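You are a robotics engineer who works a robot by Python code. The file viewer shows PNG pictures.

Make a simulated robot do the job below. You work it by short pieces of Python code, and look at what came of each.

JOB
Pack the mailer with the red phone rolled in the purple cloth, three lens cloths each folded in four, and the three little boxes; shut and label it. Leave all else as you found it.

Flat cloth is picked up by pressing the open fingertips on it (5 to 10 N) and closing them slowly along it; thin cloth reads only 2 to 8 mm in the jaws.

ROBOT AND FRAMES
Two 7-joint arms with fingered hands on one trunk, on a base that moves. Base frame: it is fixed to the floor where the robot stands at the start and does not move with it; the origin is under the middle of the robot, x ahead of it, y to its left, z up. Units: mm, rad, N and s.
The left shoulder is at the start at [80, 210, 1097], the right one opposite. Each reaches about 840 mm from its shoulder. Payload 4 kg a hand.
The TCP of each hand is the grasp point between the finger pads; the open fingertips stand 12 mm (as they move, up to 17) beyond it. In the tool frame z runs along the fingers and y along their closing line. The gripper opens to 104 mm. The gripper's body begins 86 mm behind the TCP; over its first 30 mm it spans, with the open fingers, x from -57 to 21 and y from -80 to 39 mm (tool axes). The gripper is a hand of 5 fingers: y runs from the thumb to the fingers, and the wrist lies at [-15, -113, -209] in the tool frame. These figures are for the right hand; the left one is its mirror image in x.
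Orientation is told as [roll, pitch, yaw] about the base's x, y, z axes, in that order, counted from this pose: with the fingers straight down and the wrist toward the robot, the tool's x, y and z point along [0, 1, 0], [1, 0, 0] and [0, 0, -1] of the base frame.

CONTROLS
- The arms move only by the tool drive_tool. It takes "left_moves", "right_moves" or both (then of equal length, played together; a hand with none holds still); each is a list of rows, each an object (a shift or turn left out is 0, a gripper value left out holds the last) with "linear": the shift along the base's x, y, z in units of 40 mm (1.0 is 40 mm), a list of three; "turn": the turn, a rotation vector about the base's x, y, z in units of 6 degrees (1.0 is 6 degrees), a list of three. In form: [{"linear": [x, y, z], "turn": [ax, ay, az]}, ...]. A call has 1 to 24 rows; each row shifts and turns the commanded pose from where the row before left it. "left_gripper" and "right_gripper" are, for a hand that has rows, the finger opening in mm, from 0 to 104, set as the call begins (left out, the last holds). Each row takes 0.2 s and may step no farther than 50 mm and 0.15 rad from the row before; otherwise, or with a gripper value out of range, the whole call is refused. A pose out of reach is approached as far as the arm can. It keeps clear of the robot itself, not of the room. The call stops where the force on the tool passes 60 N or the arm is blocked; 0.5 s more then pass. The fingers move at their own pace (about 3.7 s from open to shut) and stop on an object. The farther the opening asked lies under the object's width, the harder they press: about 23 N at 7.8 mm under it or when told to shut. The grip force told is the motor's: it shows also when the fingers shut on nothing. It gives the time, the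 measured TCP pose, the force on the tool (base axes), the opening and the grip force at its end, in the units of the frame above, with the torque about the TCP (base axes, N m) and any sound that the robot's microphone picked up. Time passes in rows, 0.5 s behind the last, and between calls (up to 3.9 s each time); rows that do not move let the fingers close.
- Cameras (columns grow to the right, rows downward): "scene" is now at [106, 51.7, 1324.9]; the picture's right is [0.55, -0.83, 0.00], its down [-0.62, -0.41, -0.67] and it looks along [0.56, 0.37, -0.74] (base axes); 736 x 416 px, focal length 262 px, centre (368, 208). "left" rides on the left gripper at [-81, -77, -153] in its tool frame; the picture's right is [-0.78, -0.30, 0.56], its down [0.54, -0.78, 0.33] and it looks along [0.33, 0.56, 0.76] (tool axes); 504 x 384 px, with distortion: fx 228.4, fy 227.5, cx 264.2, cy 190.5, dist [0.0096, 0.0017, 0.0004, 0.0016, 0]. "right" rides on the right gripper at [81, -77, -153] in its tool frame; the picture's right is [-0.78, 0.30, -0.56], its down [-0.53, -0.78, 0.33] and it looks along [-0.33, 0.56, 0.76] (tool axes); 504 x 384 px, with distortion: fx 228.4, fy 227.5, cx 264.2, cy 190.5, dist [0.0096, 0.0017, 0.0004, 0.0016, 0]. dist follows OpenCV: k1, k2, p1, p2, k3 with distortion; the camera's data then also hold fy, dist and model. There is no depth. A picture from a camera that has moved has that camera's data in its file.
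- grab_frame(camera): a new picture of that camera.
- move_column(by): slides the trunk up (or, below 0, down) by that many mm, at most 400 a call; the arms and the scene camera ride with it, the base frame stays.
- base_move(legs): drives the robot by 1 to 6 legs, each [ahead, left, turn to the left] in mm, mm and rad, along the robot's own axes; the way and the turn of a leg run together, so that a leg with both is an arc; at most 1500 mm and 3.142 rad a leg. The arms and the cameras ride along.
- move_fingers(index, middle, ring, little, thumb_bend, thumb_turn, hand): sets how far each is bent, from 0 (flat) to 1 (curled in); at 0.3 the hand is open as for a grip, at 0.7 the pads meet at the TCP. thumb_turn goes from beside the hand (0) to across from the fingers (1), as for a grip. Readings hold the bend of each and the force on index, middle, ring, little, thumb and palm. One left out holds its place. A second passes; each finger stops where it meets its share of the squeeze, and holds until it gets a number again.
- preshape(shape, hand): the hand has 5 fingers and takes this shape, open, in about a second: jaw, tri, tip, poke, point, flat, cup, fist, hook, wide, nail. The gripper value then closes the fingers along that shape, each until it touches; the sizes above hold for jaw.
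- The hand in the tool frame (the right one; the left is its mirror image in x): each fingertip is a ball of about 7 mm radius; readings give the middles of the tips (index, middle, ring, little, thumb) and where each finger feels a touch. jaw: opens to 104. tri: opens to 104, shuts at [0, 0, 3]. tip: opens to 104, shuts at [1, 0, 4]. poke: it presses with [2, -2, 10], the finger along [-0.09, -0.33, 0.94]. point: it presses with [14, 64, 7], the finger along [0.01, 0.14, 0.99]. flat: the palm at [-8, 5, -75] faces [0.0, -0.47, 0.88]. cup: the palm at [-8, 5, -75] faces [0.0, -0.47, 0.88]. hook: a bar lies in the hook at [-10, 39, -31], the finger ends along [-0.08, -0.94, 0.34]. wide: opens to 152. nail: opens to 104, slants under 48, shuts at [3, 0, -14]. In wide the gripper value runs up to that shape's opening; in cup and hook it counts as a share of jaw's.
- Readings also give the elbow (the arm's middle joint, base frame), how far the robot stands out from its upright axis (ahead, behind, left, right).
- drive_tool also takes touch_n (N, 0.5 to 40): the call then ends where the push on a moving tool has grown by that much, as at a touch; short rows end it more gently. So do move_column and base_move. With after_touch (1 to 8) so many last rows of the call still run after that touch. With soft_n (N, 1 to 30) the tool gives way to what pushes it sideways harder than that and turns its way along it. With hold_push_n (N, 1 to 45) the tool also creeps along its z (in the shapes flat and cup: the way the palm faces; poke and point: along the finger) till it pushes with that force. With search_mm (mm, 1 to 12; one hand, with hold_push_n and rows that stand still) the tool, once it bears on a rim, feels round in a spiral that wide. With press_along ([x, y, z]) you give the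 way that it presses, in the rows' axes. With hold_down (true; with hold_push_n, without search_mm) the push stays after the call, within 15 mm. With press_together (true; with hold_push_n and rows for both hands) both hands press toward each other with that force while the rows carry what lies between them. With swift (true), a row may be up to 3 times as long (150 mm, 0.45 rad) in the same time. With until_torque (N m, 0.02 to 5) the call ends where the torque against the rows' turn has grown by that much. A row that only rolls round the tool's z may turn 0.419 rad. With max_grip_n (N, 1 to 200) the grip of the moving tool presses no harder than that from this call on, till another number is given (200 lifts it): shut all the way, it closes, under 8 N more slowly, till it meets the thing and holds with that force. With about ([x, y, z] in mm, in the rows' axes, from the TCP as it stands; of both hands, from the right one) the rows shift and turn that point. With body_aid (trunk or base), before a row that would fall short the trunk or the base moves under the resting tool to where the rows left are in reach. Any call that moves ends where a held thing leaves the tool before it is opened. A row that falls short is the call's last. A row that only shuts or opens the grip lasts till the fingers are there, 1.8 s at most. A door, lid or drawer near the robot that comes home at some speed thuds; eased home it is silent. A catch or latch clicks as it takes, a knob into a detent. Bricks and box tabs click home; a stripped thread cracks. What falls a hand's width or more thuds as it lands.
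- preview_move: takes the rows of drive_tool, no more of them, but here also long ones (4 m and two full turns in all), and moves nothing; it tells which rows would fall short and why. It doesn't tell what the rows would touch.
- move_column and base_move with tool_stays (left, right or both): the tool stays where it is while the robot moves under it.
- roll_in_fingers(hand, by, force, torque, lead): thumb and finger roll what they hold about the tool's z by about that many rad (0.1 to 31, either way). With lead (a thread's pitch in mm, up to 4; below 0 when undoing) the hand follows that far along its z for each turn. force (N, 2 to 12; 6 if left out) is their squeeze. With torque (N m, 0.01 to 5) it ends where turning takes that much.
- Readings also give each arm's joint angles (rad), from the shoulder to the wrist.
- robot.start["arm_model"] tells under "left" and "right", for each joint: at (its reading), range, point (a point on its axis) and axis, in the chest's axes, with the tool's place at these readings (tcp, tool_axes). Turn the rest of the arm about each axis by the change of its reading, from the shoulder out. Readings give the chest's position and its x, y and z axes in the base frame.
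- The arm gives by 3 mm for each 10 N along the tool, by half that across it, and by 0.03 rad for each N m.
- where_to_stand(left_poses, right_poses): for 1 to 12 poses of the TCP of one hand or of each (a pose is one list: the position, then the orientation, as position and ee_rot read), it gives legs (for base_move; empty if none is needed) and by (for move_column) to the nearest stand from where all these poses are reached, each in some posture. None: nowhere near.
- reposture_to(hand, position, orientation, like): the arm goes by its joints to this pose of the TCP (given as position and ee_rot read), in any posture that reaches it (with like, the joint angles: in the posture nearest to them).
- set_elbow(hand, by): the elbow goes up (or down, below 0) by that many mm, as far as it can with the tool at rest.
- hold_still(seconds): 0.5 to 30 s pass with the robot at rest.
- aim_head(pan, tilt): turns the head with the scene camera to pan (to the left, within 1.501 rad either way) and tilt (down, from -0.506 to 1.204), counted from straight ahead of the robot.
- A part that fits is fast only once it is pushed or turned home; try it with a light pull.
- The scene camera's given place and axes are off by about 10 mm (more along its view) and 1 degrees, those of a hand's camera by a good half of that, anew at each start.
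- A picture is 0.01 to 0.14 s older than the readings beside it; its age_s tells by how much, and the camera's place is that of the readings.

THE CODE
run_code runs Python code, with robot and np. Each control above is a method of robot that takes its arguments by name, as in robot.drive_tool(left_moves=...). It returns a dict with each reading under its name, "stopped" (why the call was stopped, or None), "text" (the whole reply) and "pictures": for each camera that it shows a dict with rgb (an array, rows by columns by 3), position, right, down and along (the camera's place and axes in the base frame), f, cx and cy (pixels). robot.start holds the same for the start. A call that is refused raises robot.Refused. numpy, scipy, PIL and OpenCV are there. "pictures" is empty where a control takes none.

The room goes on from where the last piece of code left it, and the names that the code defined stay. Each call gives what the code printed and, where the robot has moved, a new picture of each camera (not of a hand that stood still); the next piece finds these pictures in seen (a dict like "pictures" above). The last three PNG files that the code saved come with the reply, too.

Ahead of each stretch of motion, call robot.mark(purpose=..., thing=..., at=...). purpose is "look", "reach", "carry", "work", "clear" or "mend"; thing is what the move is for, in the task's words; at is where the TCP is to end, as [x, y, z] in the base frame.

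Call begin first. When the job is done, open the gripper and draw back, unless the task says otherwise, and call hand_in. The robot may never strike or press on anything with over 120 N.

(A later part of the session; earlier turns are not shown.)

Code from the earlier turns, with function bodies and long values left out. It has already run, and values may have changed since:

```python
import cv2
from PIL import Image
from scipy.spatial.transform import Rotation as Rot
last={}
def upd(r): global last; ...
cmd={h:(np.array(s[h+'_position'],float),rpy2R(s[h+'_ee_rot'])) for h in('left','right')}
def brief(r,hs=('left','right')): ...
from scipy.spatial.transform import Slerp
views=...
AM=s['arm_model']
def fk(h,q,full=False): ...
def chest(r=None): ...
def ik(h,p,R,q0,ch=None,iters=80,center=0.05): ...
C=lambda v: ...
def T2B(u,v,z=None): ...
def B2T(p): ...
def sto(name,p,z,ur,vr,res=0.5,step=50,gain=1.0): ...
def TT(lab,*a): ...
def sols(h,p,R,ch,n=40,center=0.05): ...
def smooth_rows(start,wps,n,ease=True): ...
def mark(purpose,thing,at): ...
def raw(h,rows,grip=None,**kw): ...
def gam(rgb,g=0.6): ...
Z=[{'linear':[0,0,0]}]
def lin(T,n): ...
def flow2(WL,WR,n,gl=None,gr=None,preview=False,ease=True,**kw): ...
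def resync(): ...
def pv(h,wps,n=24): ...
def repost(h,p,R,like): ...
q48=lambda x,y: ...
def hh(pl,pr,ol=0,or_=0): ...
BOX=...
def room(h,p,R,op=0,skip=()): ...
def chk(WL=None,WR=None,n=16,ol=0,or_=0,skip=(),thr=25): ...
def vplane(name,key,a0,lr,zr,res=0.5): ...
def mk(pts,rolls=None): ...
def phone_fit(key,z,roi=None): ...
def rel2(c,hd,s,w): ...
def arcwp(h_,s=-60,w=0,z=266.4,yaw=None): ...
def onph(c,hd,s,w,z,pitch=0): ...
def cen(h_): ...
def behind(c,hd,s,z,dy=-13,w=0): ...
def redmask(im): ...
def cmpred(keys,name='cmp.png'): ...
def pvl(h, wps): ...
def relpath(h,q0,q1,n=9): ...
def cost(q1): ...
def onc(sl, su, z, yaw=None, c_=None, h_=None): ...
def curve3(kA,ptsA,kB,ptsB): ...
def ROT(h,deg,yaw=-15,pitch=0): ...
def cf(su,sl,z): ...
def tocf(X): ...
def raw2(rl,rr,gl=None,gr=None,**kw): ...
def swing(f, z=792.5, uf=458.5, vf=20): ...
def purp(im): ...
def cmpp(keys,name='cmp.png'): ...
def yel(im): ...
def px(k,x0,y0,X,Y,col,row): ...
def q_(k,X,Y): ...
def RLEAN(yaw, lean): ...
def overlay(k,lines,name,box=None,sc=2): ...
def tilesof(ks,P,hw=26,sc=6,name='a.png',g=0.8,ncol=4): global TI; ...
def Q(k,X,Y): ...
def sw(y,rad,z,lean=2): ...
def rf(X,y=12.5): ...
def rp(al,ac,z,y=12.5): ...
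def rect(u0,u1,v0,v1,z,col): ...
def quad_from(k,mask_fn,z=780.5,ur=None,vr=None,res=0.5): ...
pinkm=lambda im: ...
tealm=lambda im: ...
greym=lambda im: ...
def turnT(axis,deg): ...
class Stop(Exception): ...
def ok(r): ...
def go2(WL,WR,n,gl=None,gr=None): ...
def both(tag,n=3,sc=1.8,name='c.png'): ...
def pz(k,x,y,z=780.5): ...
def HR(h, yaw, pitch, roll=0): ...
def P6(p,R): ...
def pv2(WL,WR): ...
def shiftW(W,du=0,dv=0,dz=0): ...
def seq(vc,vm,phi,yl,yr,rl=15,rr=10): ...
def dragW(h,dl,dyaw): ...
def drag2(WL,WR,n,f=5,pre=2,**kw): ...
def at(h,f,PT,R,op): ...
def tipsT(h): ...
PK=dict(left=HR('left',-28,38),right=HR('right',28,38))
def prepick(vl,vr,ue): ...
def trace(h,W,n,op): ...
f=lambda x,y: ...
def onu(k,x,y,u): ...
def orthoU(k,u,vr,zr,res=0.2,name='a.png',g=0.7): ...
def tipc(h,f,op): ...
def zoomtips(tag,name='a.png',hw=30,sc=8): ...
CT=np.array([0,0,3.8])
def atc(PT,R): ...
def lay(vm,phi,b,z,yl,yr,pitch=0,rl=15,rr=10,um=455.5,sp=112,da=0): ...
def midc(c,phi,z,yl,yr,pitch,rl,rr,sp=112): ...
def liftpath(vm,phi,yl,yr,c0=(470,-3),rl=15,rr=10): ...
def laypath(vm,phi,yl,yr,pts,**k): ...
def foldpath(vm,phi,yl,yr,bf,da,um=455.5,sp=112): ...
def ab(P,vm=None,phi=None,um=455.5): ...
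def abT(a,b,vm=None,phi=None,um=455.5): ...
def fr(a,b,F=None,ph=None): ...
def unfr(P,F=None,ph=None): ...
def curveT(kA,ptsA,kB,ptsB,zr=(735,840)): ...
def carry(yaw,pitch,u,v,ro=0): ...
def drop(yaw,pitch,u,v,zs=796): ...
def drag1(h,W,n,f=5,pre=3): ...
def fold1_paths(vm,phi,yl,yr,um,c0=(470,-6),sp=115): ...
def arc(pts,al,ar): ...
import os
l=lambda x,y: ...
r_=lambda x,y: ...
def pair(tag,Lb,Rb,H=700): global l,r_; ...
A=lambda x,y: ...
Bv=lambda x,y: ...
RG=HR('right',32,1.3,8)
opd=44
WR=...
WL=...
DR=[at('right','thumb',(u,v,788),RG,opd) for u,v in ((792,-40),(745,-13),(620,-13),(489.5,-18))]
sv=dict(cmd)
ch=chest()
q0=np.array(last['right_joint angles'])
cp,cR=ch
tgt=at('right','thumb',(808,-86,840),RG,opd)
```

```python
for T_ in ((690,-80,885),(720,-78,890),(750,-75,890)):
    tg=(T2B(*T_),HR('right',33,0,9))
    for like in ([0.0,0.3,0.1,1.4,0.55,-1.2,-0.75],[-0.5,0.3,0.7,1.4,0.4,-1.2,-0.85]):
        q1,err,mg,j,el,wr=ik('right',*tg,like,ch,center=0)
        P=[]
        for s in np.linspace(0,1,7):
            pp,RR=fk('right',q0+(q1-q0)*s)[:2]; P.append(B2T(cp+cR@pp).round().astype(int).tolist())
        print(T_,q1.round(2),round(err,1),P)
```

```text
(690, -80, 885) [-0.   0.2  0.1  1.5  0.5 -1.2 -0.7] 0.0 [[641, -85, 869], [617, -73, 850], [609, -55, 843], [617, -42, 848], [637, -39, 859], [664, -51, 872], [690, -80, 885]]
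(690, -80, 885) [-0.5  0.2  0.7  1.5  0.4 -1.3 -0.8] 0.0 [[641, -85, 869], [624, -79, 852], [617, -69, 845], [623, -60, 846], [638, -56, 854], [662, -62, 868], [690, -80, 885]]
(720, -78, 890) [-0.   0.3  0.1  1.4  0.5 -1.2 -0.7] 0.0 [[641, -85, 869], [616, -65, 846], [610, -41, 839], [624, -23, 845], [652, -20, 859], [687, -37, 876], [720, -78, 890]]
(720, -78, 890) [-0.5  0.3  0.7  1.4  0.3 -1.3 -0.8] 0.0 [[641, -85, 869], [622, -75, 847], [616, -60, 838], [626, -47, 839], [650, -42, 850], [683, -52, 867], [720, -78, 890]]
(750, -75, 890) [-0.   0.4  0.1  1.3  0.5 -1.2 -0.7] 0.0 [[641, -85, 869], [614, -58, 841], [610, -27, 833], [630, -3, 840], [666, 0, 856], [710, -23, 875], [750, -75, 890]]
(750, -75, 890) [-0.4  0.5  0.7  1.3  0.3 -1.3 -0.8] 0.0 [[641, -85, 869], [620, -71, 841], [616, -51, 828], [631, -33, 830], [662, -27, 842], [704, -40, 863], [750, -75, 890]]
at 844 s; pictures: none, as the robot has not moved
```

```python
tg=(T2B(690,-80,885),HR('right',33,0,9))
mark('reach','grey lens cloth',WR[-1][0])
r=repost('right',*tg,[-0.5,0.2,0.7,1.5,0.4,-1.3,-0.8])
WR=[(T2B(780,-73,860),HR('right',32.5,1,8)),at('right','thumb',(813,-85,815),RG,opd),at('right','thumb',(815,-85,791.5),RG,opd)]
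chk(WL,WR,14,46,opd); flow2(WL,WR,14,preview=True)
print(pv('right',WR+DR))
```

```text
t 847.5 stopped: None
right pos [694.8, -4.1, 884.5] rot [0.159, 0.002, 0.689] F [-1.6, -0.4, 1.2] T [-0.2, -0.05, -0.01] open 43.6 grip 0.0 ff [0.1, 0.1, 0.0, 0.0, 0.1, 0.0] elb [341.0, -89.0, 1039.0]
  q [-0.475, 0.218, 0.663, 1.504, 0.421, -1.306, -0.759] rel [ 479.6 -130.9  884.5]
hand-hand min (272, 6, 25) row 6 | tcp dist [383, 389, 399, 409, 426, 448, 442, 427]
   left {'front': ((22, 12), 11), 'rightw': ((22, 12), 11)}
   right {'table': ((3, 1), 14), 'sill': ((22, 13), 13)}
max step 31 mm 0.083 rad: every row is in reach
every row is in reach
at 847 s; pictures: scene, right
```

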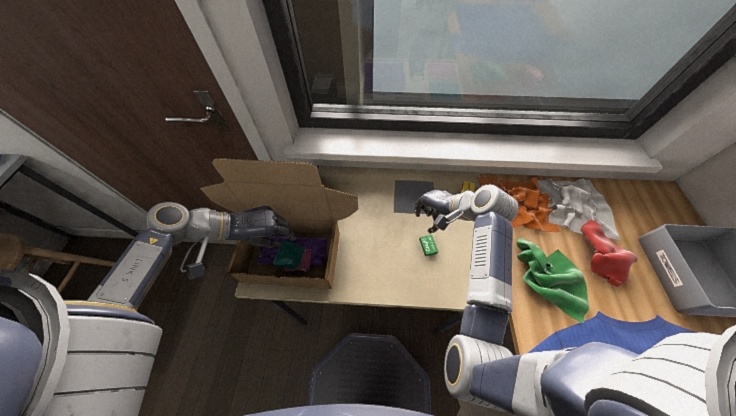

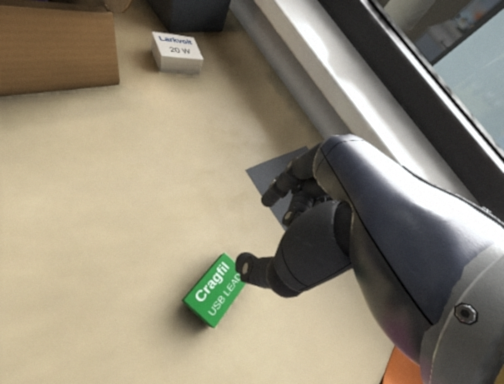

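```python
both(211,n=4)
mark('reach','grey lens cloth',WR[-1][0])
r=go2(WL,WR,13,gl=46,gr=opd)
print(tipsT('right')); both(212,n=4)
```

```text
t 851.2 stopped: None
left pos [432.3, 138.5, 802.0] rot [-0.002, -0.67, -0.379] F [0.1, 1.6, 1.0] T [-0.12, -0.08, -0.33] open 44.2 grip 0.0 ff [0.0, 0.0, 0.0, 0.0, 0.0, 0.1] elb [57.0, 193.0, 1136.0]
right pos [843.8, 22.3, 795.8] rot [0.141, -0.023, 0.668] F [-1.8, -0.4, 0.5] T [-0.17, -0.07, -0.02] open 43.8 grip 0.0 ff [0.0, 0.0, 0.1, 0.1, 0.1, 0.0] elb [498.0, -70.0, 1110.0]
  > left joints allow a turn about the tool's z of: [2.618, 0.0]
  > right joints allow a turn about the tool's z of: [1.571, -0.175]
   left T: [444.9  90.2 802. ] q [0.351, -0.778, -0.143, 1.346, -0.969, 0.862, 0.412]
   right T: [841.2 -70.4 795.8] q [-0.113, 0.78, 0.606, 0.407, 0.279, -0.799, -1.084]
(array([865.8, -53.8, 792.5]), array([815.5, -85.9, 792.5]))
at 851 s; pictures: scene, right, left, c.png
```

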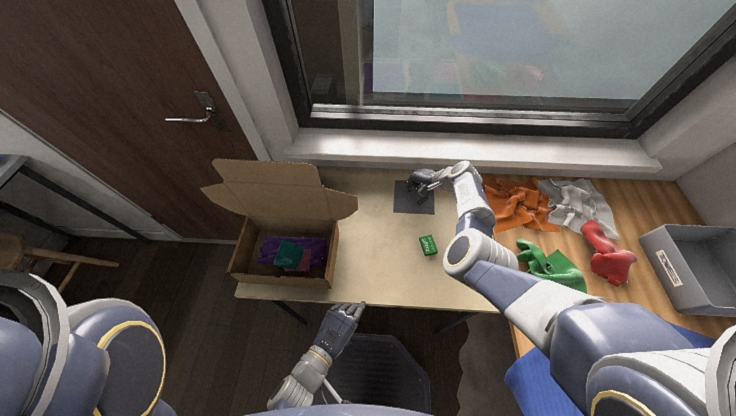

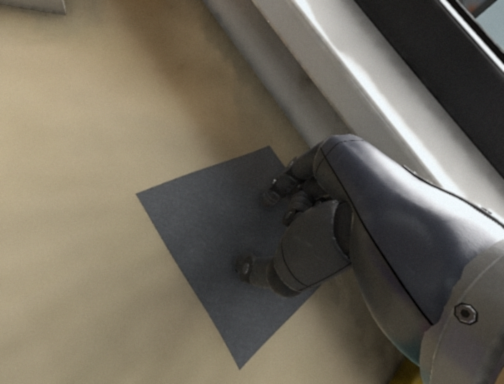

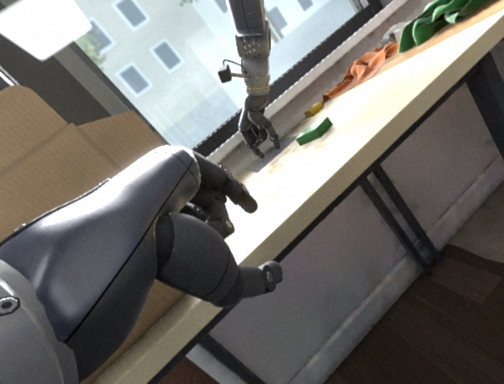

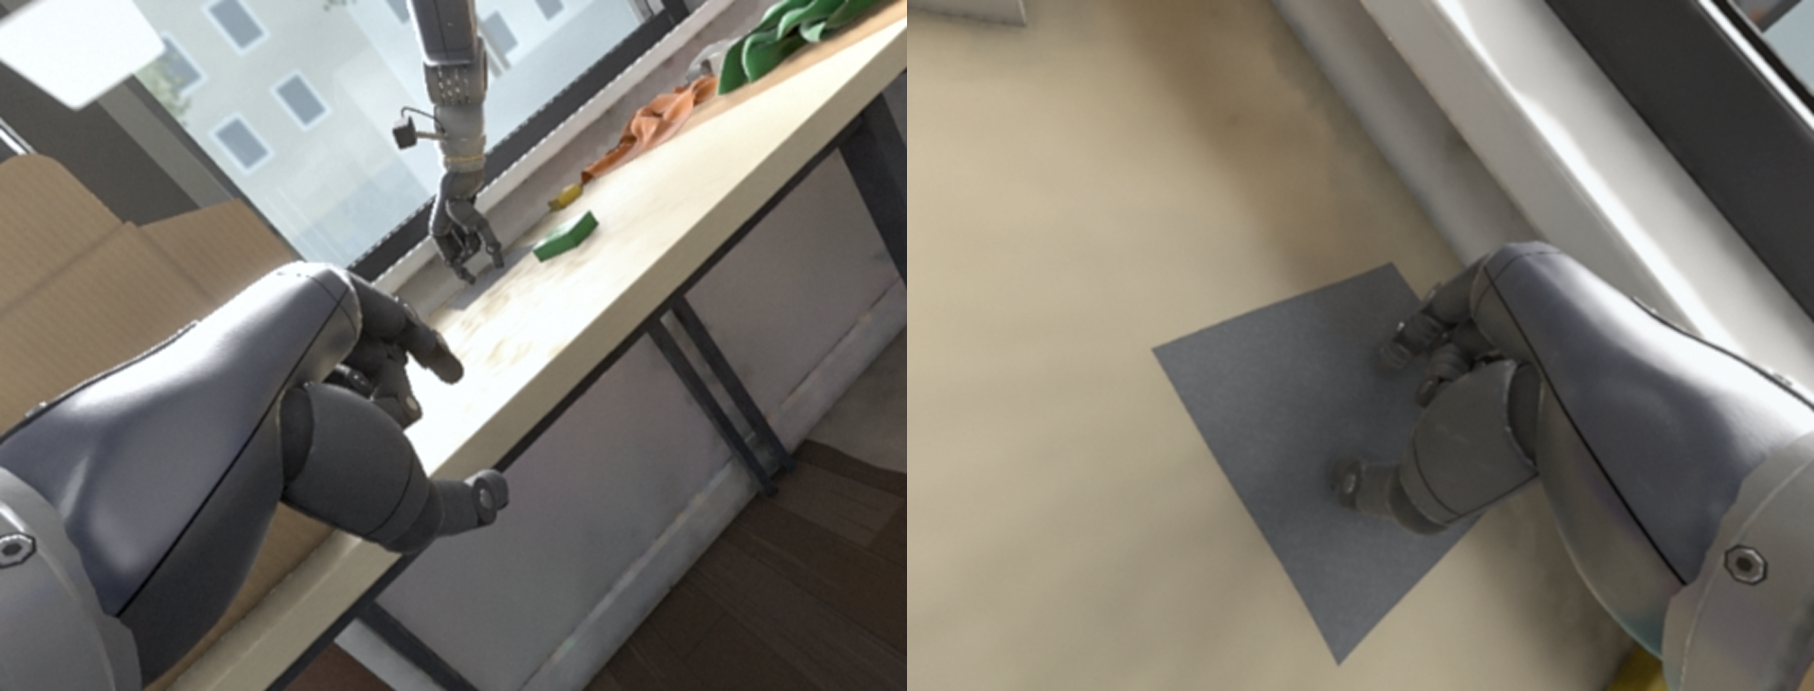

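```python
for x,y in ((1152,349),(1393,262),(1339,665)): print(pz('R212',*f(x-907,y),780.5))
z0=B2T(cmd['right'][0]+RG@tipc('right','thumb',opd))[2]
DR=[at('right','thumb',(u,v,z0),RG,opd) for u,v in ((792,-40),(745,-14),(620,-14),(489.5,-20))]
mark('carry','grey lens cloth',DR[-1][0])
rows,_,_=smooth_rows(cmd['right'],DR,20)
r=ok(raw('right',lin((0,0,-2.5),1)+Z*2+rows,hold_push_n=5,press_along=[0,0,-1]))
print(tipsT('right')); both(213); sto('a.png',C('S213'),780.5,(430,640),(-110,110),0.3,20)
Image.fromarray(orthoU('L213',468,(-100,100),(735,800),res=0.2,name=None)).save('b.png')
```

```text
[779.2  -0.4 780.5]
[918.1  -4.  780.5]
[ 778.3 -138.7  780.5]
t 856.3 stopped: None
right pos [512.7, 50.9, 792.9] rot [0.14, -0.023, 0.665] F [1.3, -1.2, 3.3] T [0.03, 0.22, 0.15] open 43.9 grip 0.0 ff [0.1, 0.0, 0.1, 0.1, 0.0, 0.0] elb [213.0, -230.0, 1069.0]
  > right joints allow a turn about the tool's z of: [2.793, -1.222]
   tips [[0.5, 29.6, 4.1], [-8.2, -4.6, -46.4], [-25.4, -6.5, -54.6], [-36.9, -7.8, -62.0], [-0.9, -28.5, 2.6]] touch None 
   T: [515.2  -5.7 792.9]
(array([539.9,  10.9, 789.6]), array([491.3, -21.1, 789.5]))
at 856 s; pictures: scene, right, c.png, a.png, b.png
```

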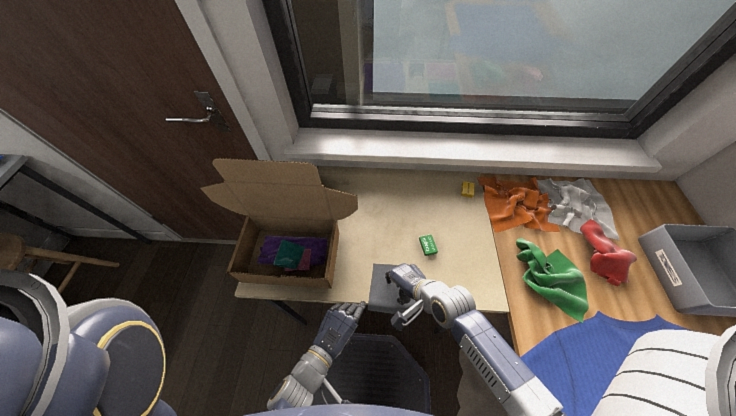

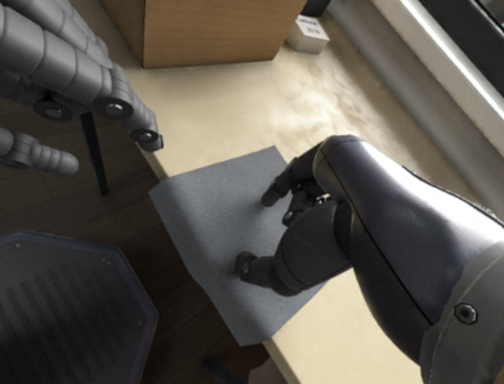

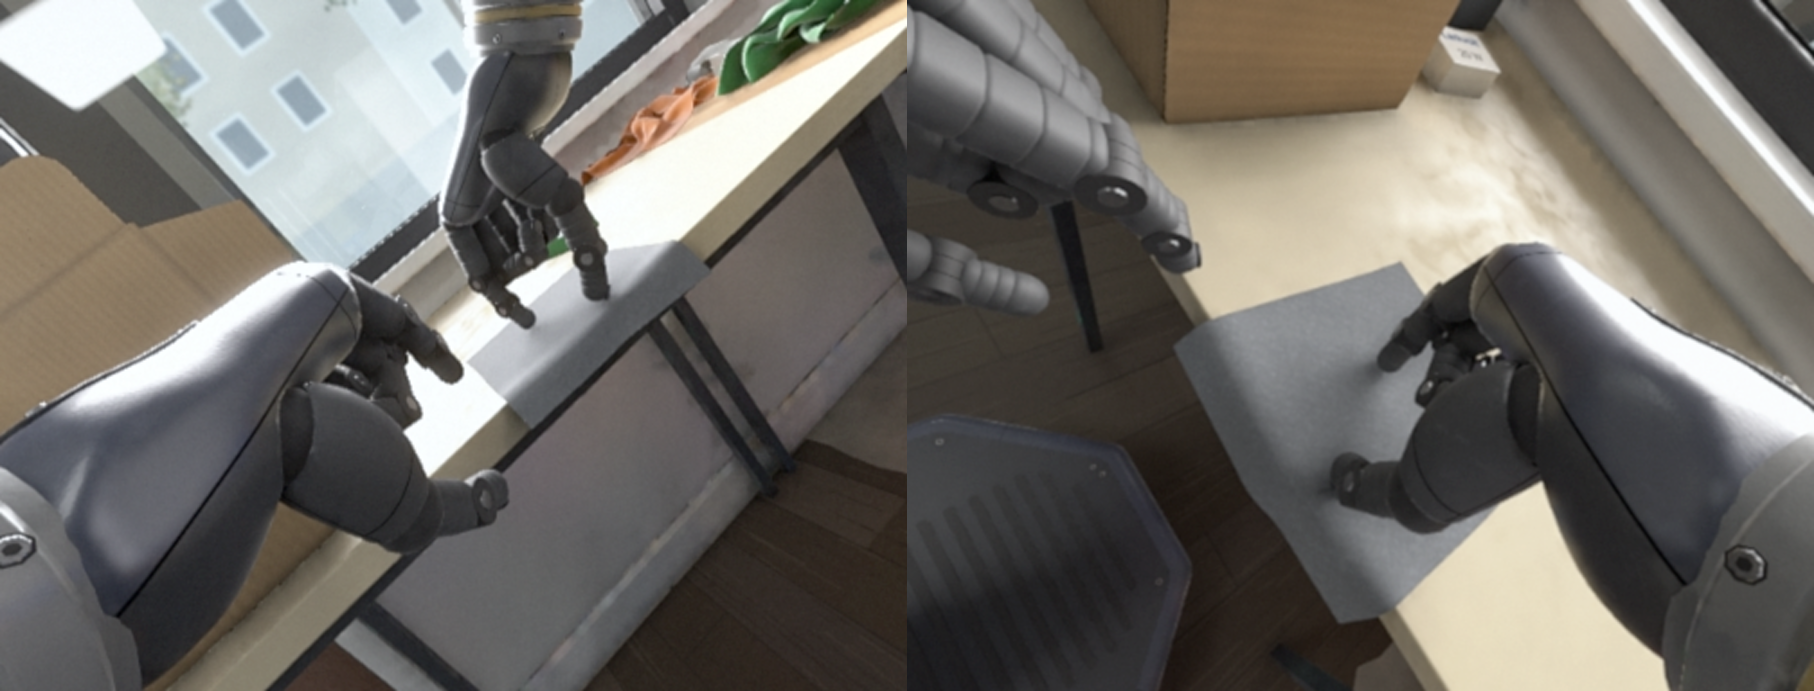

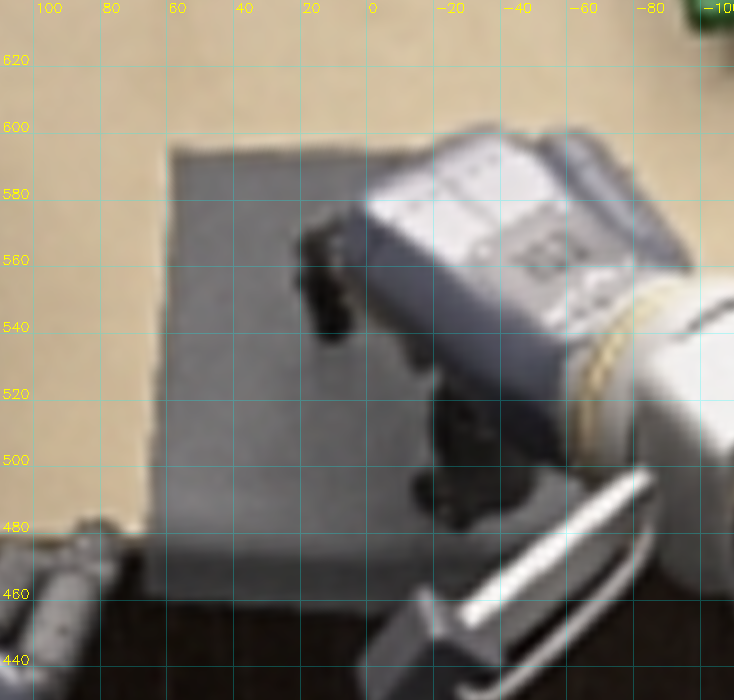

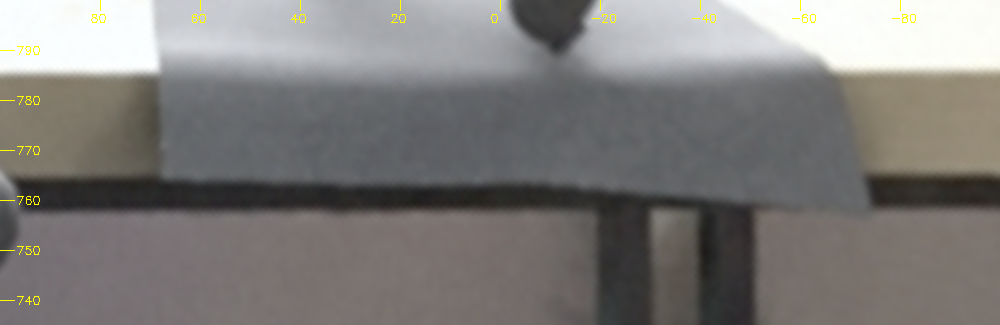

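```python
NL=B2T(TT('NL',('L213',*f(530,428)),('R213',*f(1174-907,347))))
NR=B2T(TT('NR',('L213',*f(709,267)),('R213',*f(1339-907,624))))
print(pz('R213',*f(1400-907,262),780.5),pz('R213',*f(1210-907,320),780.5),pz('R213',*f(1395-907,606),780.5))
print(CT)
resync(); op=52
sl=Slerp([0,1],Rot.from_matrix([cmd['right'][1],PK['right']]))
WR=[(cmd['right'][0]+T2B(-2,-3,12),cmd['right'][1]),at('right','thumb',(466,-60,808),sl(0.45).as_matrix(),op),at('right','thumb',(442,-74,786),sl(0.9).as_matrix(),op),at('right','thumb',(445,-71,753),PK['right'],op)]
WL=[at('left','thumb',(432,86,770),PK['left'],op),at('left','thumb',(436,78,765),PK['left'],op),at('left','thumb',(441,71,758),PK['left'],op),at('left','thumb',(446,64,753.5),PK['left'],op)]
chk(WL,WR,12,op,op); g=flow2(WL,WR,12,preview=True)
W,D=fold1_paths(35,84,25,90,446,c0=(468.5,-5),sp=112)
print([l[:300] for l in pv2(WL+[w[0] for w in W+D],WR+[w[1] for w in W+D]).split('\n') if 'fingertips' not in l])
```

```text
NL [464.   67.3 766.7] [1.3, 1.3]
NR [462.4 -69.3 763.3] [0.5, 0.5]
[594.5  57.9 780.5] [478.4  66.2 780.5] [479.8 -74.  780.5]
[0.  0.  3.8]
hand-hand min (55, 6, 6) row 12 | tcp dist [120, 119, 125, 127, 127, 122, 113]
   left {'table': ((7, 0), 11)}
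   right {'table': ((1, 1), 0)}
max step 18 mm 0.068 rad: every row is in reach
['left hand would fall short: row 11 (row 11: the arm would meet the other arm; short by 43.0 mm and 0.07 rad; another posture of the arm reaches the last pose; with body_aid the robot looks for a place from which the rows are in reach)']
at 856 s; pictures: scene
```

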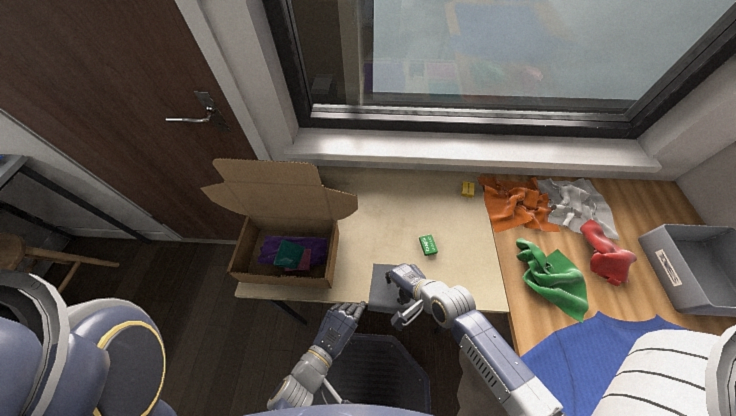

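```python
print(B2T(last['left_elbow']),last['left_joint angles'],B2T(last['right_elbow']),last['right_joint angles'])
ch=chest()
for lab,w in (('now',cmd['left']),('scoop',WL[-1]),('W2',W[1][0]),('W4',W[3][0]),('D3',D[2][0])):
    print(lab); 
    for s in sols('left',*w,ch,n=14): print('   ',round(s[0],2),s[1],s[2].round(2).tolist(),B2T(s[3]).round())
for args in ((35,84,25,90,446),(40,84,20,90,446),(45,84,25,90,446),(35,80,18,88,446)):
    W_,D_=fold1_paths(*args,c0=(468.5,-5),sp=112)
    print(args,[l[:140] for l in pv2(WL[-1:]+[w[0] for w in W_+D_],WR[-1:]+[w[1] for w in W_+D_]).split('\n') if 'fingertips' not in l])
```

```text
[  77.8  185.6 1136. ] [0.351, -0.78, -0.143, 1.347, -0.969, 0.86, 0.414] [ 186.5 -252.  1069. ] [-0.752, -0.419, 0.223, 1.665, 0.33, -0.599, -0.136]
now
    0.54 2 [-0.91, -0.61, -0.21, 1.35, 0.88, 0.82, -0.66] [ 176.  410. 1102.]
    0.42 2 [0.01, -0.74, -0.19, 1.35, -0.5, 0.7, 0.17] [  72.  260. 1126.]
    0.35 2 [0.65, -0.8, -0.08, 1.35, -1.31, 1.06, 0.53] [ 106.  120. 1140.]
    0.34 2 [0.81, -0.81, -0.05, 1.35, 1.68, -1.17, -2.59] [ 129.   92. 1142.]
scoop
    0.61 2 [-0.24, -0.54, -0.34, 1.2, 0.15, 0.64, -0.27] [ 124.  305. 1088.]
    0.52 2 [0.22, -0.63, -0.33, 1.2, -0.59, 0.7, 0.15] [  99.  223. 1105.]
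    0.41 2 [0.79, -0.74, -0.22, 1.2, -1.33, 1.01, 0.44] [ 134.  108. 1126.]
    0.32 7 [0.97, -0.76, -0.17, 1.2, 1.61, -1.13, -2.69] [ 161.   77. 1132.]
W2
    0.61 2 [-0.54, -0.54, -0.26, 1.87, -0.73, -0.54, 0.93] [ 144.  351. 1089.]
    0.51 5 [-1.06, -0.51, -0.0, 1.87, 2.35, 0.72, -1.89] [ 208.  401. 1083.]
    0.38 2 [0.3, -0.77, -0.53, 1.87, 0.07, -0.32, -0.37] [  74.  203. 1132.]
    0.15 2 [0.81, -1.0, -0.52, 1.87, -2.43, 0.53, 1.71] [ 101.   75. 1189.]
W4
    0.49 4 [-0.12, -0.63, -0.72, 2.07, -0.99, -1.16, 1.5] [ 102.  294. 1103.]
    0.1 3 [0.74, 0.57, -2.47, 2.07, -0.32, -1.86, 2.35] [ 410.  387. 1093.]
D3
    0.7 2 [0.23, -0.45, -1.19, 1.43, -1.28, -1.04, 1.91] [ 149.  246. 1069.]
    0.6 2 [0.31, -0.55, -1.15, 1.43, 1.76, 0.94, -1.26] [ 127.  226. 1084.]
    0.59 6 [-0.8, -0.06, -0.68, 1.43, -0.85, -1.41, 2.13] [ 274.  292. 1037.]
    0.47 6 [0.27, 0.15, -1.97, 1.43, -0.65, -1.54, 2.26] [ 334.  291. 1040.]
    0.06 2 [0.84, -1.09, -0.72, 1.43, 0.6, 0.32, -0.84] [  96.   64. 1210.]
(35, 84, 25, 90, 446) ['left hand would fall short: row 8 (row 8: the arm would meet the other arm; short by 17.0 mm and 0.017 rad; another posture of the arm reach']
(40, 84, 20, 90, 446) ['every row is in reach']
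(45, 84, 25, 90, 446) ['every row is in reach']
(35, 80, 18, 88, 446) ['every row is in reach']
at 856 s; pictures: scene
```

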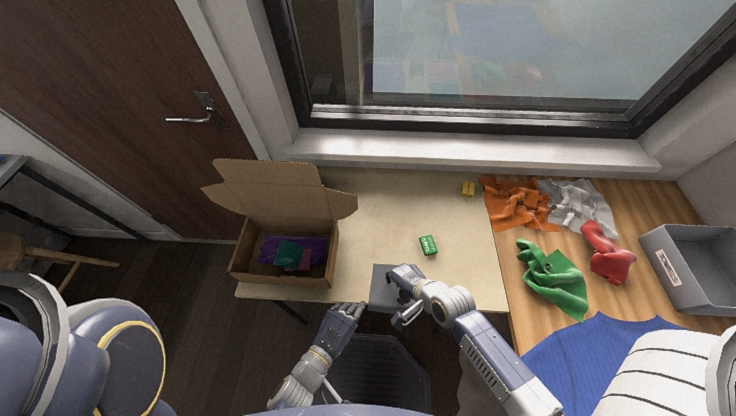

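```python
mark('reach','grey lens cloth',WL[-1][0])
r=upd(robot.set_elbow(hand='left',by=-22)); brief(r,('left',)); print(B2T(last['left_elbow']),last['left_joint angles'])
for args in ((35,84,25,90,446),(40,84,20,90,446),(38,84,25,90,446)):
    W_,D_=fold1_paths(*args,c0=(468.5,-5),sp=112)
    print(args,[l[:140] for l in pv2(WL+[w[0] for w in W_+D_],WR+[w[1] for w in W_+D_]).split('\n') if 'fingertips' not in l])
```

```text
t 858.0 stopped: None
left pos [430.9, 138.4, 802.3] rot [0.0, -0.67, -0.379] F [1.1, -0.3, -1.1] T [-0.12, -0.21, -0.24] open 44.2 grip 0.1 ff [0.0, 0.1, 0.0, 0.1, 0.0, 0.0] elb [53.0, 323.0, 1119.0]
[  88.1  315.2 1119. ] [-0.248, -0.703, -0.22, 1.347, -0.063, 0.653, -0.105]
(35, 84, 25, 90, 446) ['left hand would fall short: row 11 (row 11: the arm would meet the other arm; short by 43.0 mm and 0.07 rad; another posture of the arm reac']
(40, 84, 20, 90, 446) ['every row is in reach']
(38, 84, 25, 90, 446) ['left hand would fall short: row 11 (row 11: the arm would meet the other arm; short by 43.0 mm and 0.07 rad; another posture of the arm reac']
at 858 s; pictures: scene
```

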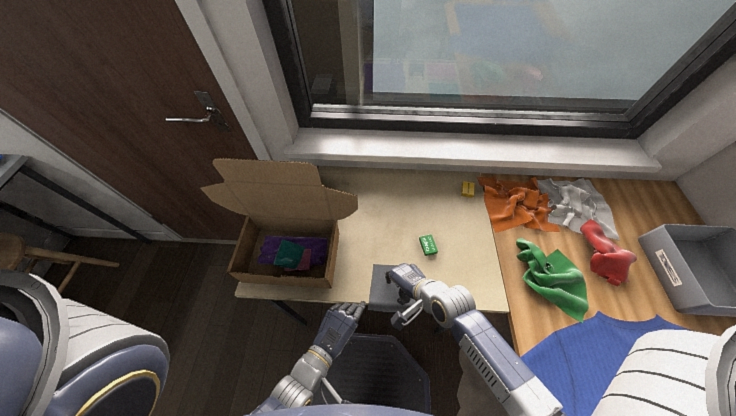

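```python
op=52
WR[-1]=at('right','thumb',(445,-70,751.5),PK['right'],op)
SL=[at('left','thumb',P,PK['left'],op) for P in [(469.5,54.5,755),(469,54.5,763),(467,54.5,770),(465.5,54.5,777.5)]]
SR=[at('right','thumb',P,PK['right'],op) for P in [(469.5,-60.5,752),(469,-60.5,761),(466.5,-60.5,769),(463.5,-60.5,777.5)]]
g=flow2(WL,WR,12,preview=True)
if g:
    mark('reach','grey lens cloth',T2B(485,-3,800))
    r=go2(WL,WR,12,gl=op,gr=op)
    chk(SL,SR,11,op,op); g=flow2(SL,SR,11,preview=True)
    if g: r=ok(flow2(SL,SR,11))
    print([tipsT(h) for h in cmd]); both(214); zoomtips(214)
```

```text
max step 19 mm 0.069 rad: every row is in reach
t 861.7 stopped: None
left pos [459.2, 104.0, 776.6] rot [0.002, -0.66, -0.38] F [-0.4, 1.7, 1.0] T [-0.11, 0.02, -0.21] open 51.0 grip 0.1 ff [0.0, 0.0, 0.0, 0.0, 0.1, 0.0] elb [82.0, 298.0, 1092.0]
right pos [470.2, -8.0, 772.4] rot [0.002, -0.66, 0.6] F [-0.8, 0.2, 0.4] T [-0.25, 0.01, 0.07] open 51.0 grip 0.1 ff [0.0, 0.0, 0.0, 0.0, 0.0, 0.1] elb [173.0, -273.0, 1109.0]
  > left joints allow a turn about the tool's z of: [1.396, -0.524]
  > right joints allow a turn about the tool's z of: [1.571, -1.571]
   left T: [467.8  53.  776.6] q [-0.115, -0.567, -0.353, 1.204, -0.042, 0.63, -0.168]
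   right T: [466.5 -59.5 772.4] q [-0.719, -0.653, 0.021, 1.23, 0.305, 0.744, -0.157]
hand-hand min (35, 6, 6) row 5 | tcp dist [112, 103, 95, 93, 93, 93]
   left {'table': ((1, 4), 5)}
   right {'table': ((1, 4), 5)}
max step 8 mm 0.000 rad: every row is in reach
t 864.3 stopped: None
left pos [480.3, 96.8, 800.5] rot [0.002, -0.66, -0.38] F [0.8, -2.4, 1.1] T [0.32, 0.2, 0.04] open 51.4 grip 0.0 ff [0.0, 0.1, 0.0, 0.1, 0.0, 0.0] elb [81.0, 296.0, 1093.0]
right pos [487.6, 3.9, 798.4] rot [0.002, -0.66, 0.6] F [0.1, 0.5, 1.6] T [-0.41, 0.17, 0.16] open 51.0 grip 0.1 ff [0.0, 0.0, 0.0, 0.0, 0.0, 0.0] elb [168.0, -274.0, 1113.0]
  > left joints allow a turn about the tool's z of: [1.222, -0.524]
  > right joints allow a turn about the tool's z of: [1.396, -1.571]
   left T: [488.   43.5 800.5] q [-0.103, -0.572, -0.37, 1.314, -0.038, 0.522, -0.178]
   right T: [485.1 -49.6 798.4] q [-0.705, -0.675, 0.038, 1.363, 0.302, 0.628, -0.173]
[(array([513.1,  30.8, 818. ]), array([465.3,  55.1, 776.9])), (array([510.8, -36.2, 814.8]), array([463.5, -61.6, 775.2]))]
at 864 s; pictures: scene, right, left, c.png, a.png
```

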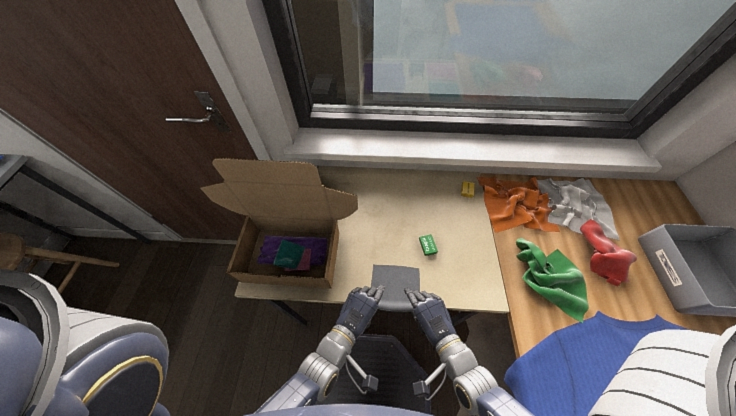

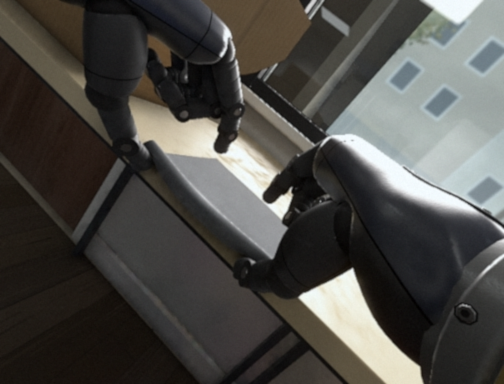

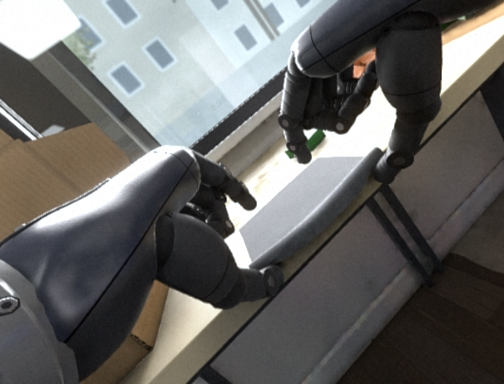

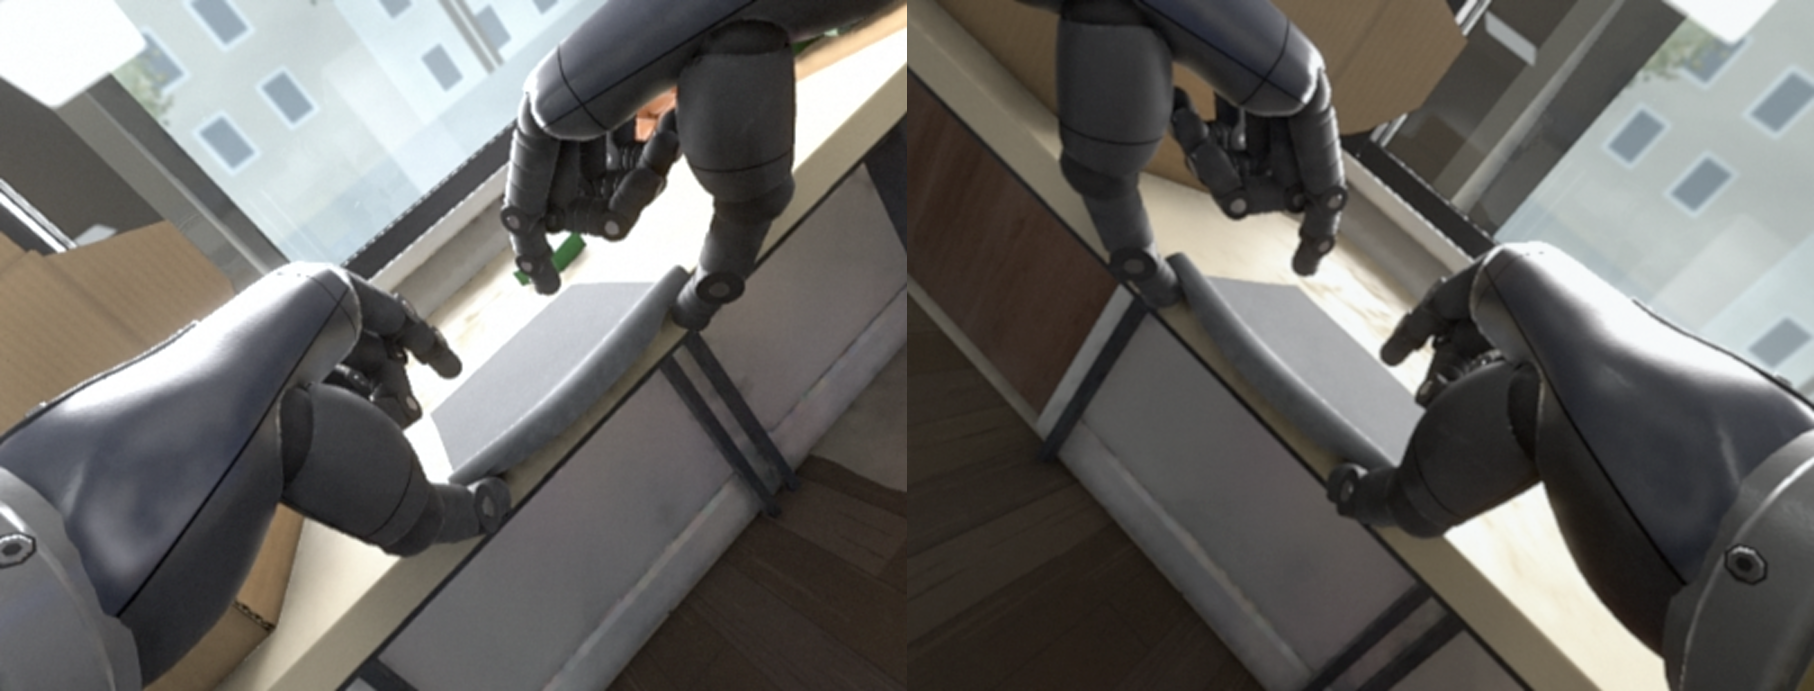

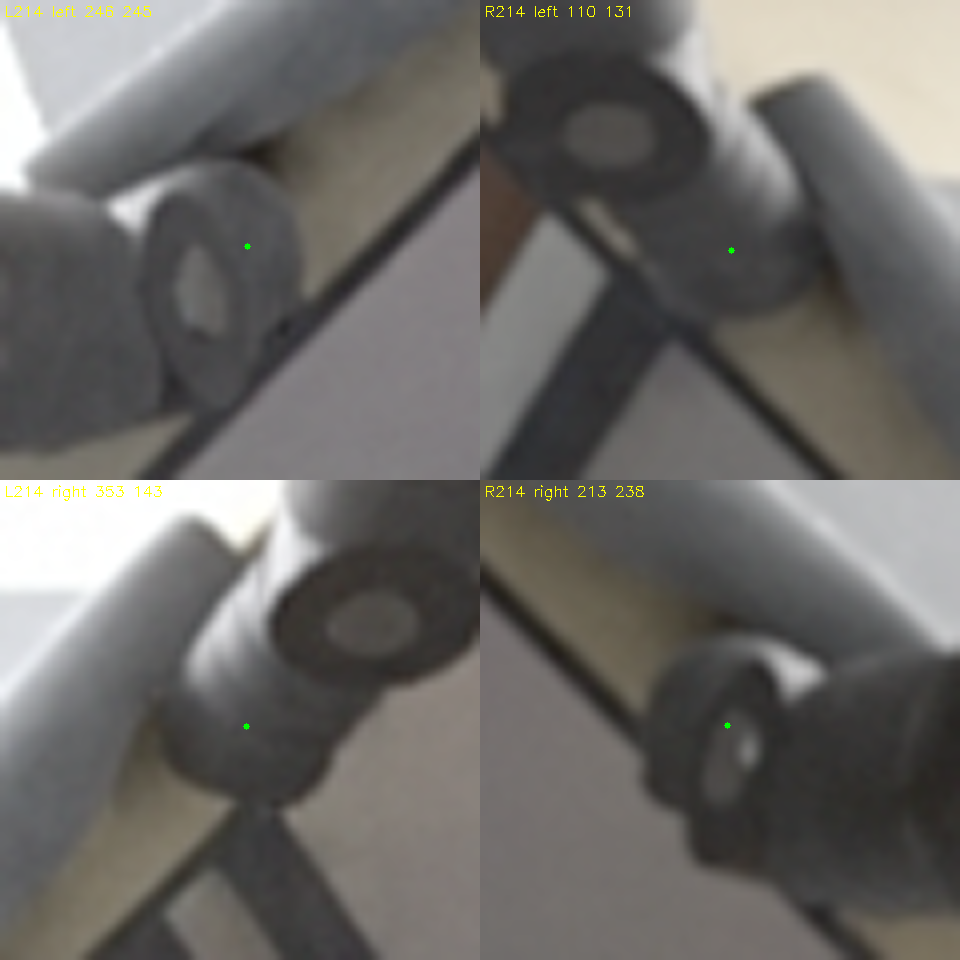

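```python
zoomtips(175); import shutil; shutil.copy('a.png','z2.png')
both(215,n=6,name='b.png'); os.remove('b.png')
def crop(k,x0,y0,w,h,sc,g=0.55): return cv2.resize(gam(views[k][1]['rgb'][y0:y0+h,x0:x0+w],g),None,fx=sc,fy=sc,interpolation=cv2.INTER_CUBIC)
Image.fromarray(np.vstack([np.hstack([crop('L215',235,245,70,60,10),crop('R215',115,125,70,60,10)]),np.hstack([crop('L215',345,135,70,60,10),crop('R215',220,235,70,60,10)])])).save('z.png')
sto('a.png',C('S215'),780.5,(430,640),(-110,110),0.3,20)
```

```text
at 864 s; pictures: z2.png, z.png, a.png
```

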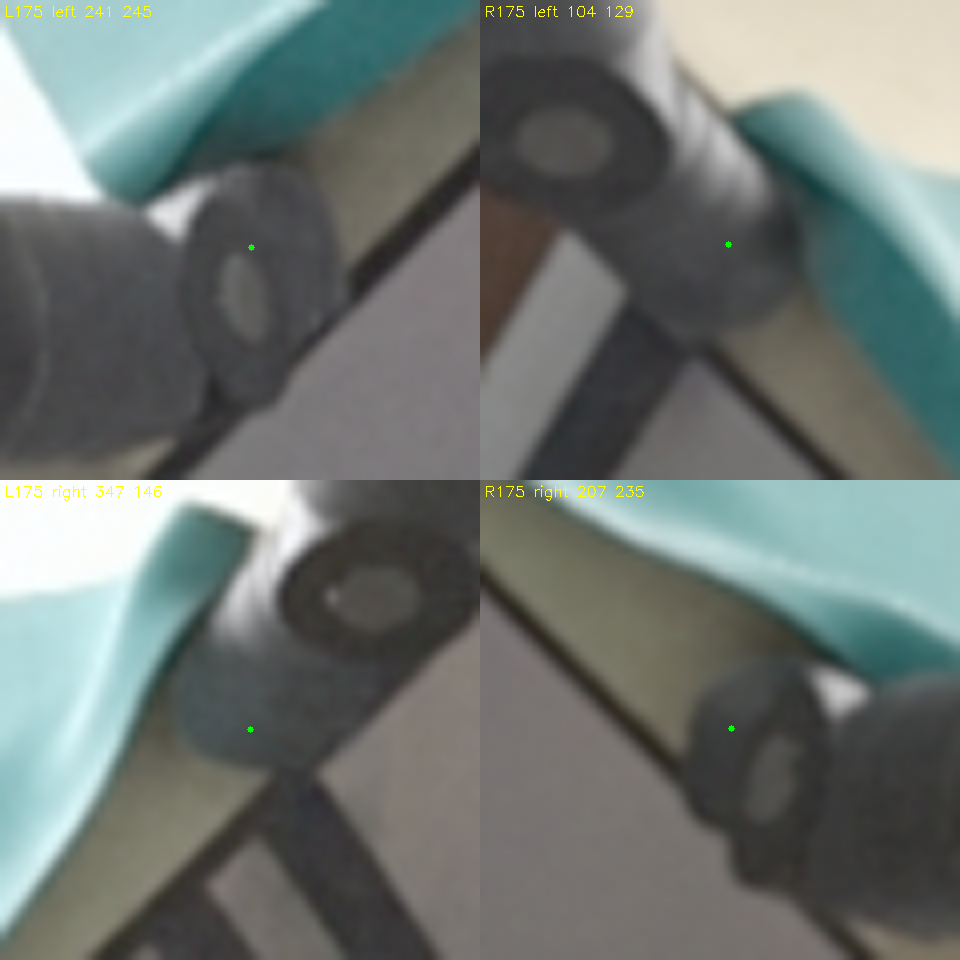

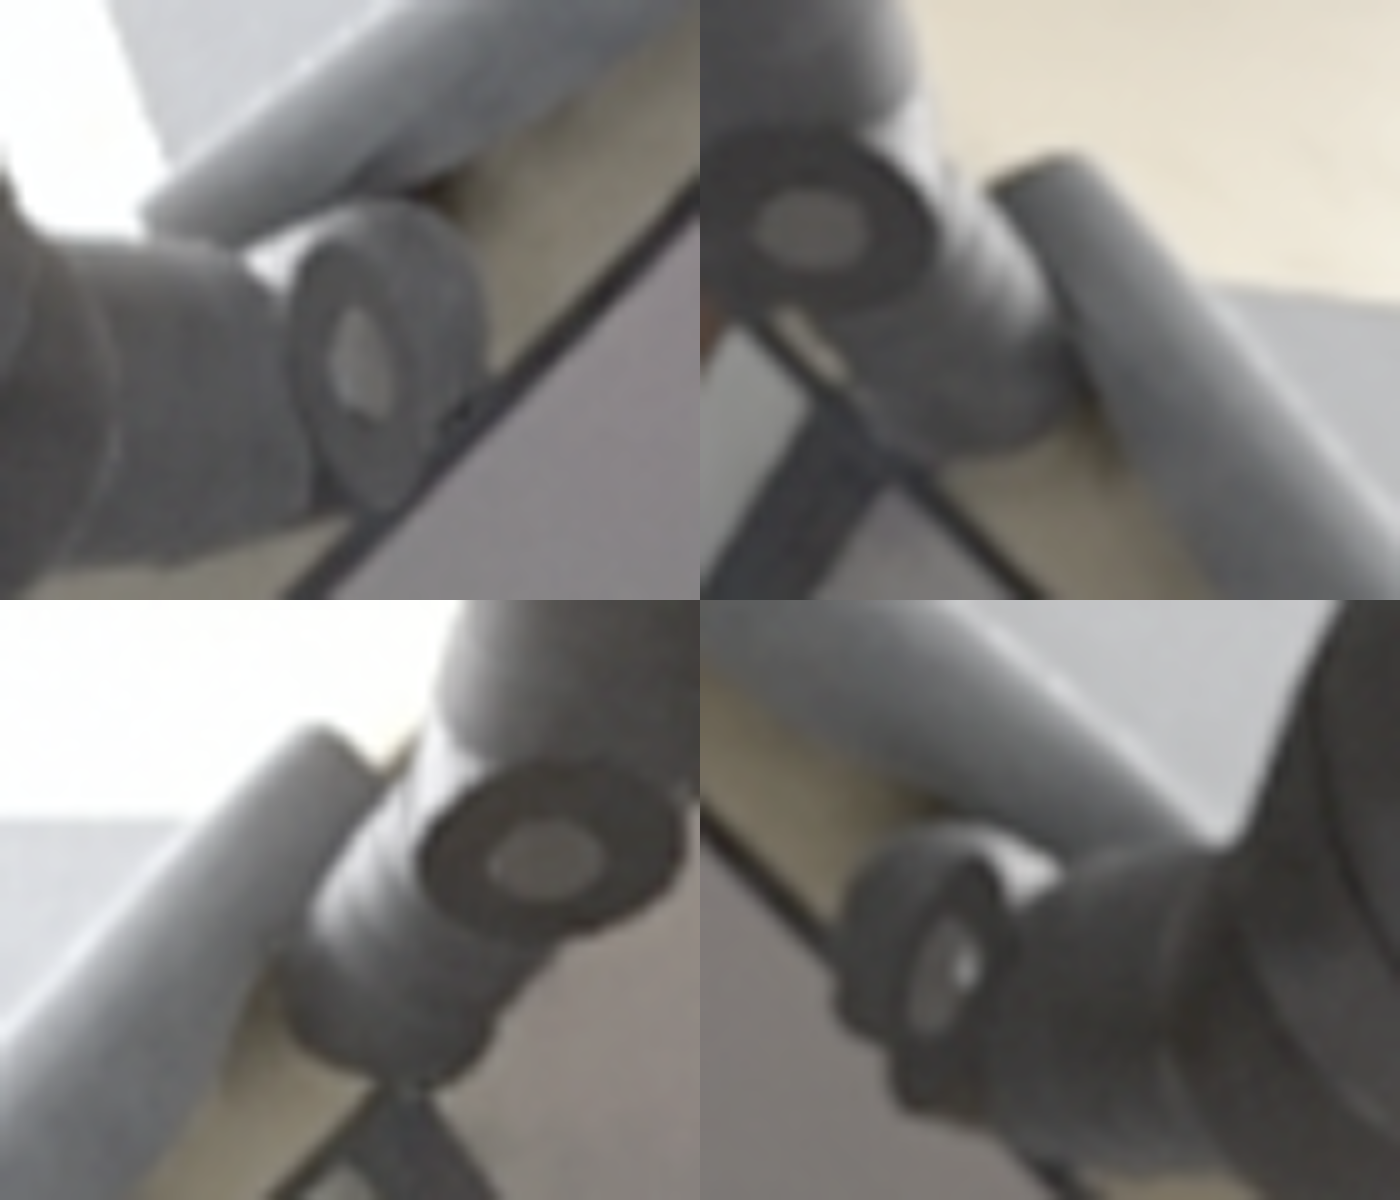

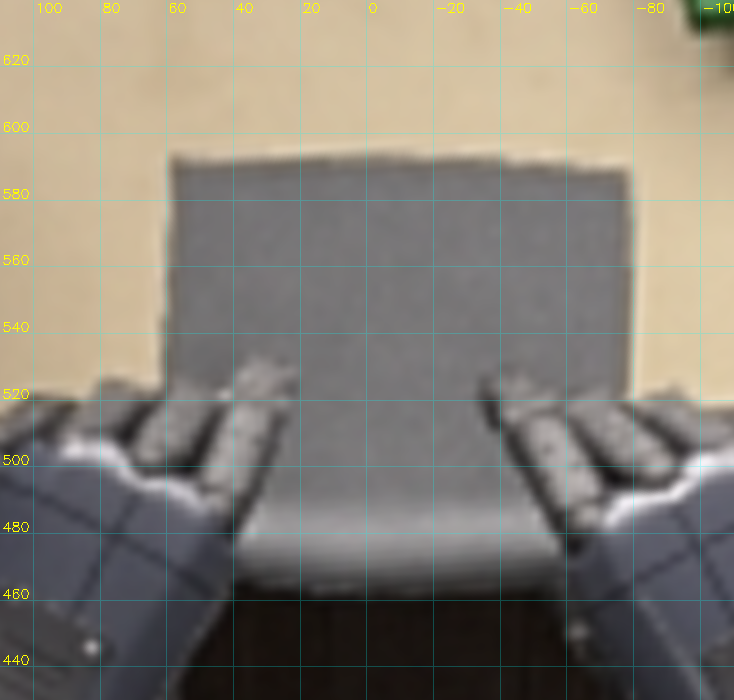

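```python
cq=lambda k,x0,y0,x,y:(k,x0+(x+.5)/10-.5,y0+(y+.5)/10-.5)
# left corner and edge points
TT('left arch top',cq('L215',235,245,165,185),cq('R215',115,125,1070-700,152))
TT('left corner',cq('L215',235,245,145,235),cq('R215',115,125,990-700,185))
TT('edge right of left thumb',cq('L215',235,245,470,165),cq('R215',115,125,1130-700,440))
TT('edge left of right thumb',cq('L215',345,135,250,990-600),cq('R215',220,235,860-700,765-600))
for k,c_ in (('L215',(235,245,320,212)),('R215',(220,235,1000-700,828-600))):
    print(k,[onu(*cq(k,*c_),u).tolist() for u in (458,461,464,467)])
for k,c_ in (('R215',(115,125,990-700,185)),('L215',(345,135,375,775-600))):
    print(k,[onu(*cq(k,*c_),u).tolist() for u in (456,459,462,465)])
```

```text
left arch top [472.6  62.8 794.3] [0.5, 0.5]
left corner [472.3  66.5 789.9] [2.9, 2.9]
edge right of left thumb [473.7  45.3 777.7] [0.4, 0.4]
edge left of right thumb [458.9 -49.2 785. ] [1.3, 1.3]
L215 [[458.0, 54.8, 792.3], [461.0, 55.0, 790.6], [464.0, 55.3, 788.9], [467.0, 55.5, 787.3]]
R215 [[458.0, -59.3, 788.2], [461.0, -59.4, 786.5], [464.0, -59.4, 784.7], [467.0, -59.5, 783.0]]
R215 [[456.0, 54.6, 795.4], [459.0, 56.9, 793.8], [462.0, 59.3, 792.2], [465.0, 61.6, 790.6]]
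L215 [[456.0, -65.1, 793.8], [459.0, -67.4, 792.1], [462.0, -69.6, 790.5], [465.0, -71.9, 788.8]]
at 864 s; pictures: none, as the robot has not moved
```

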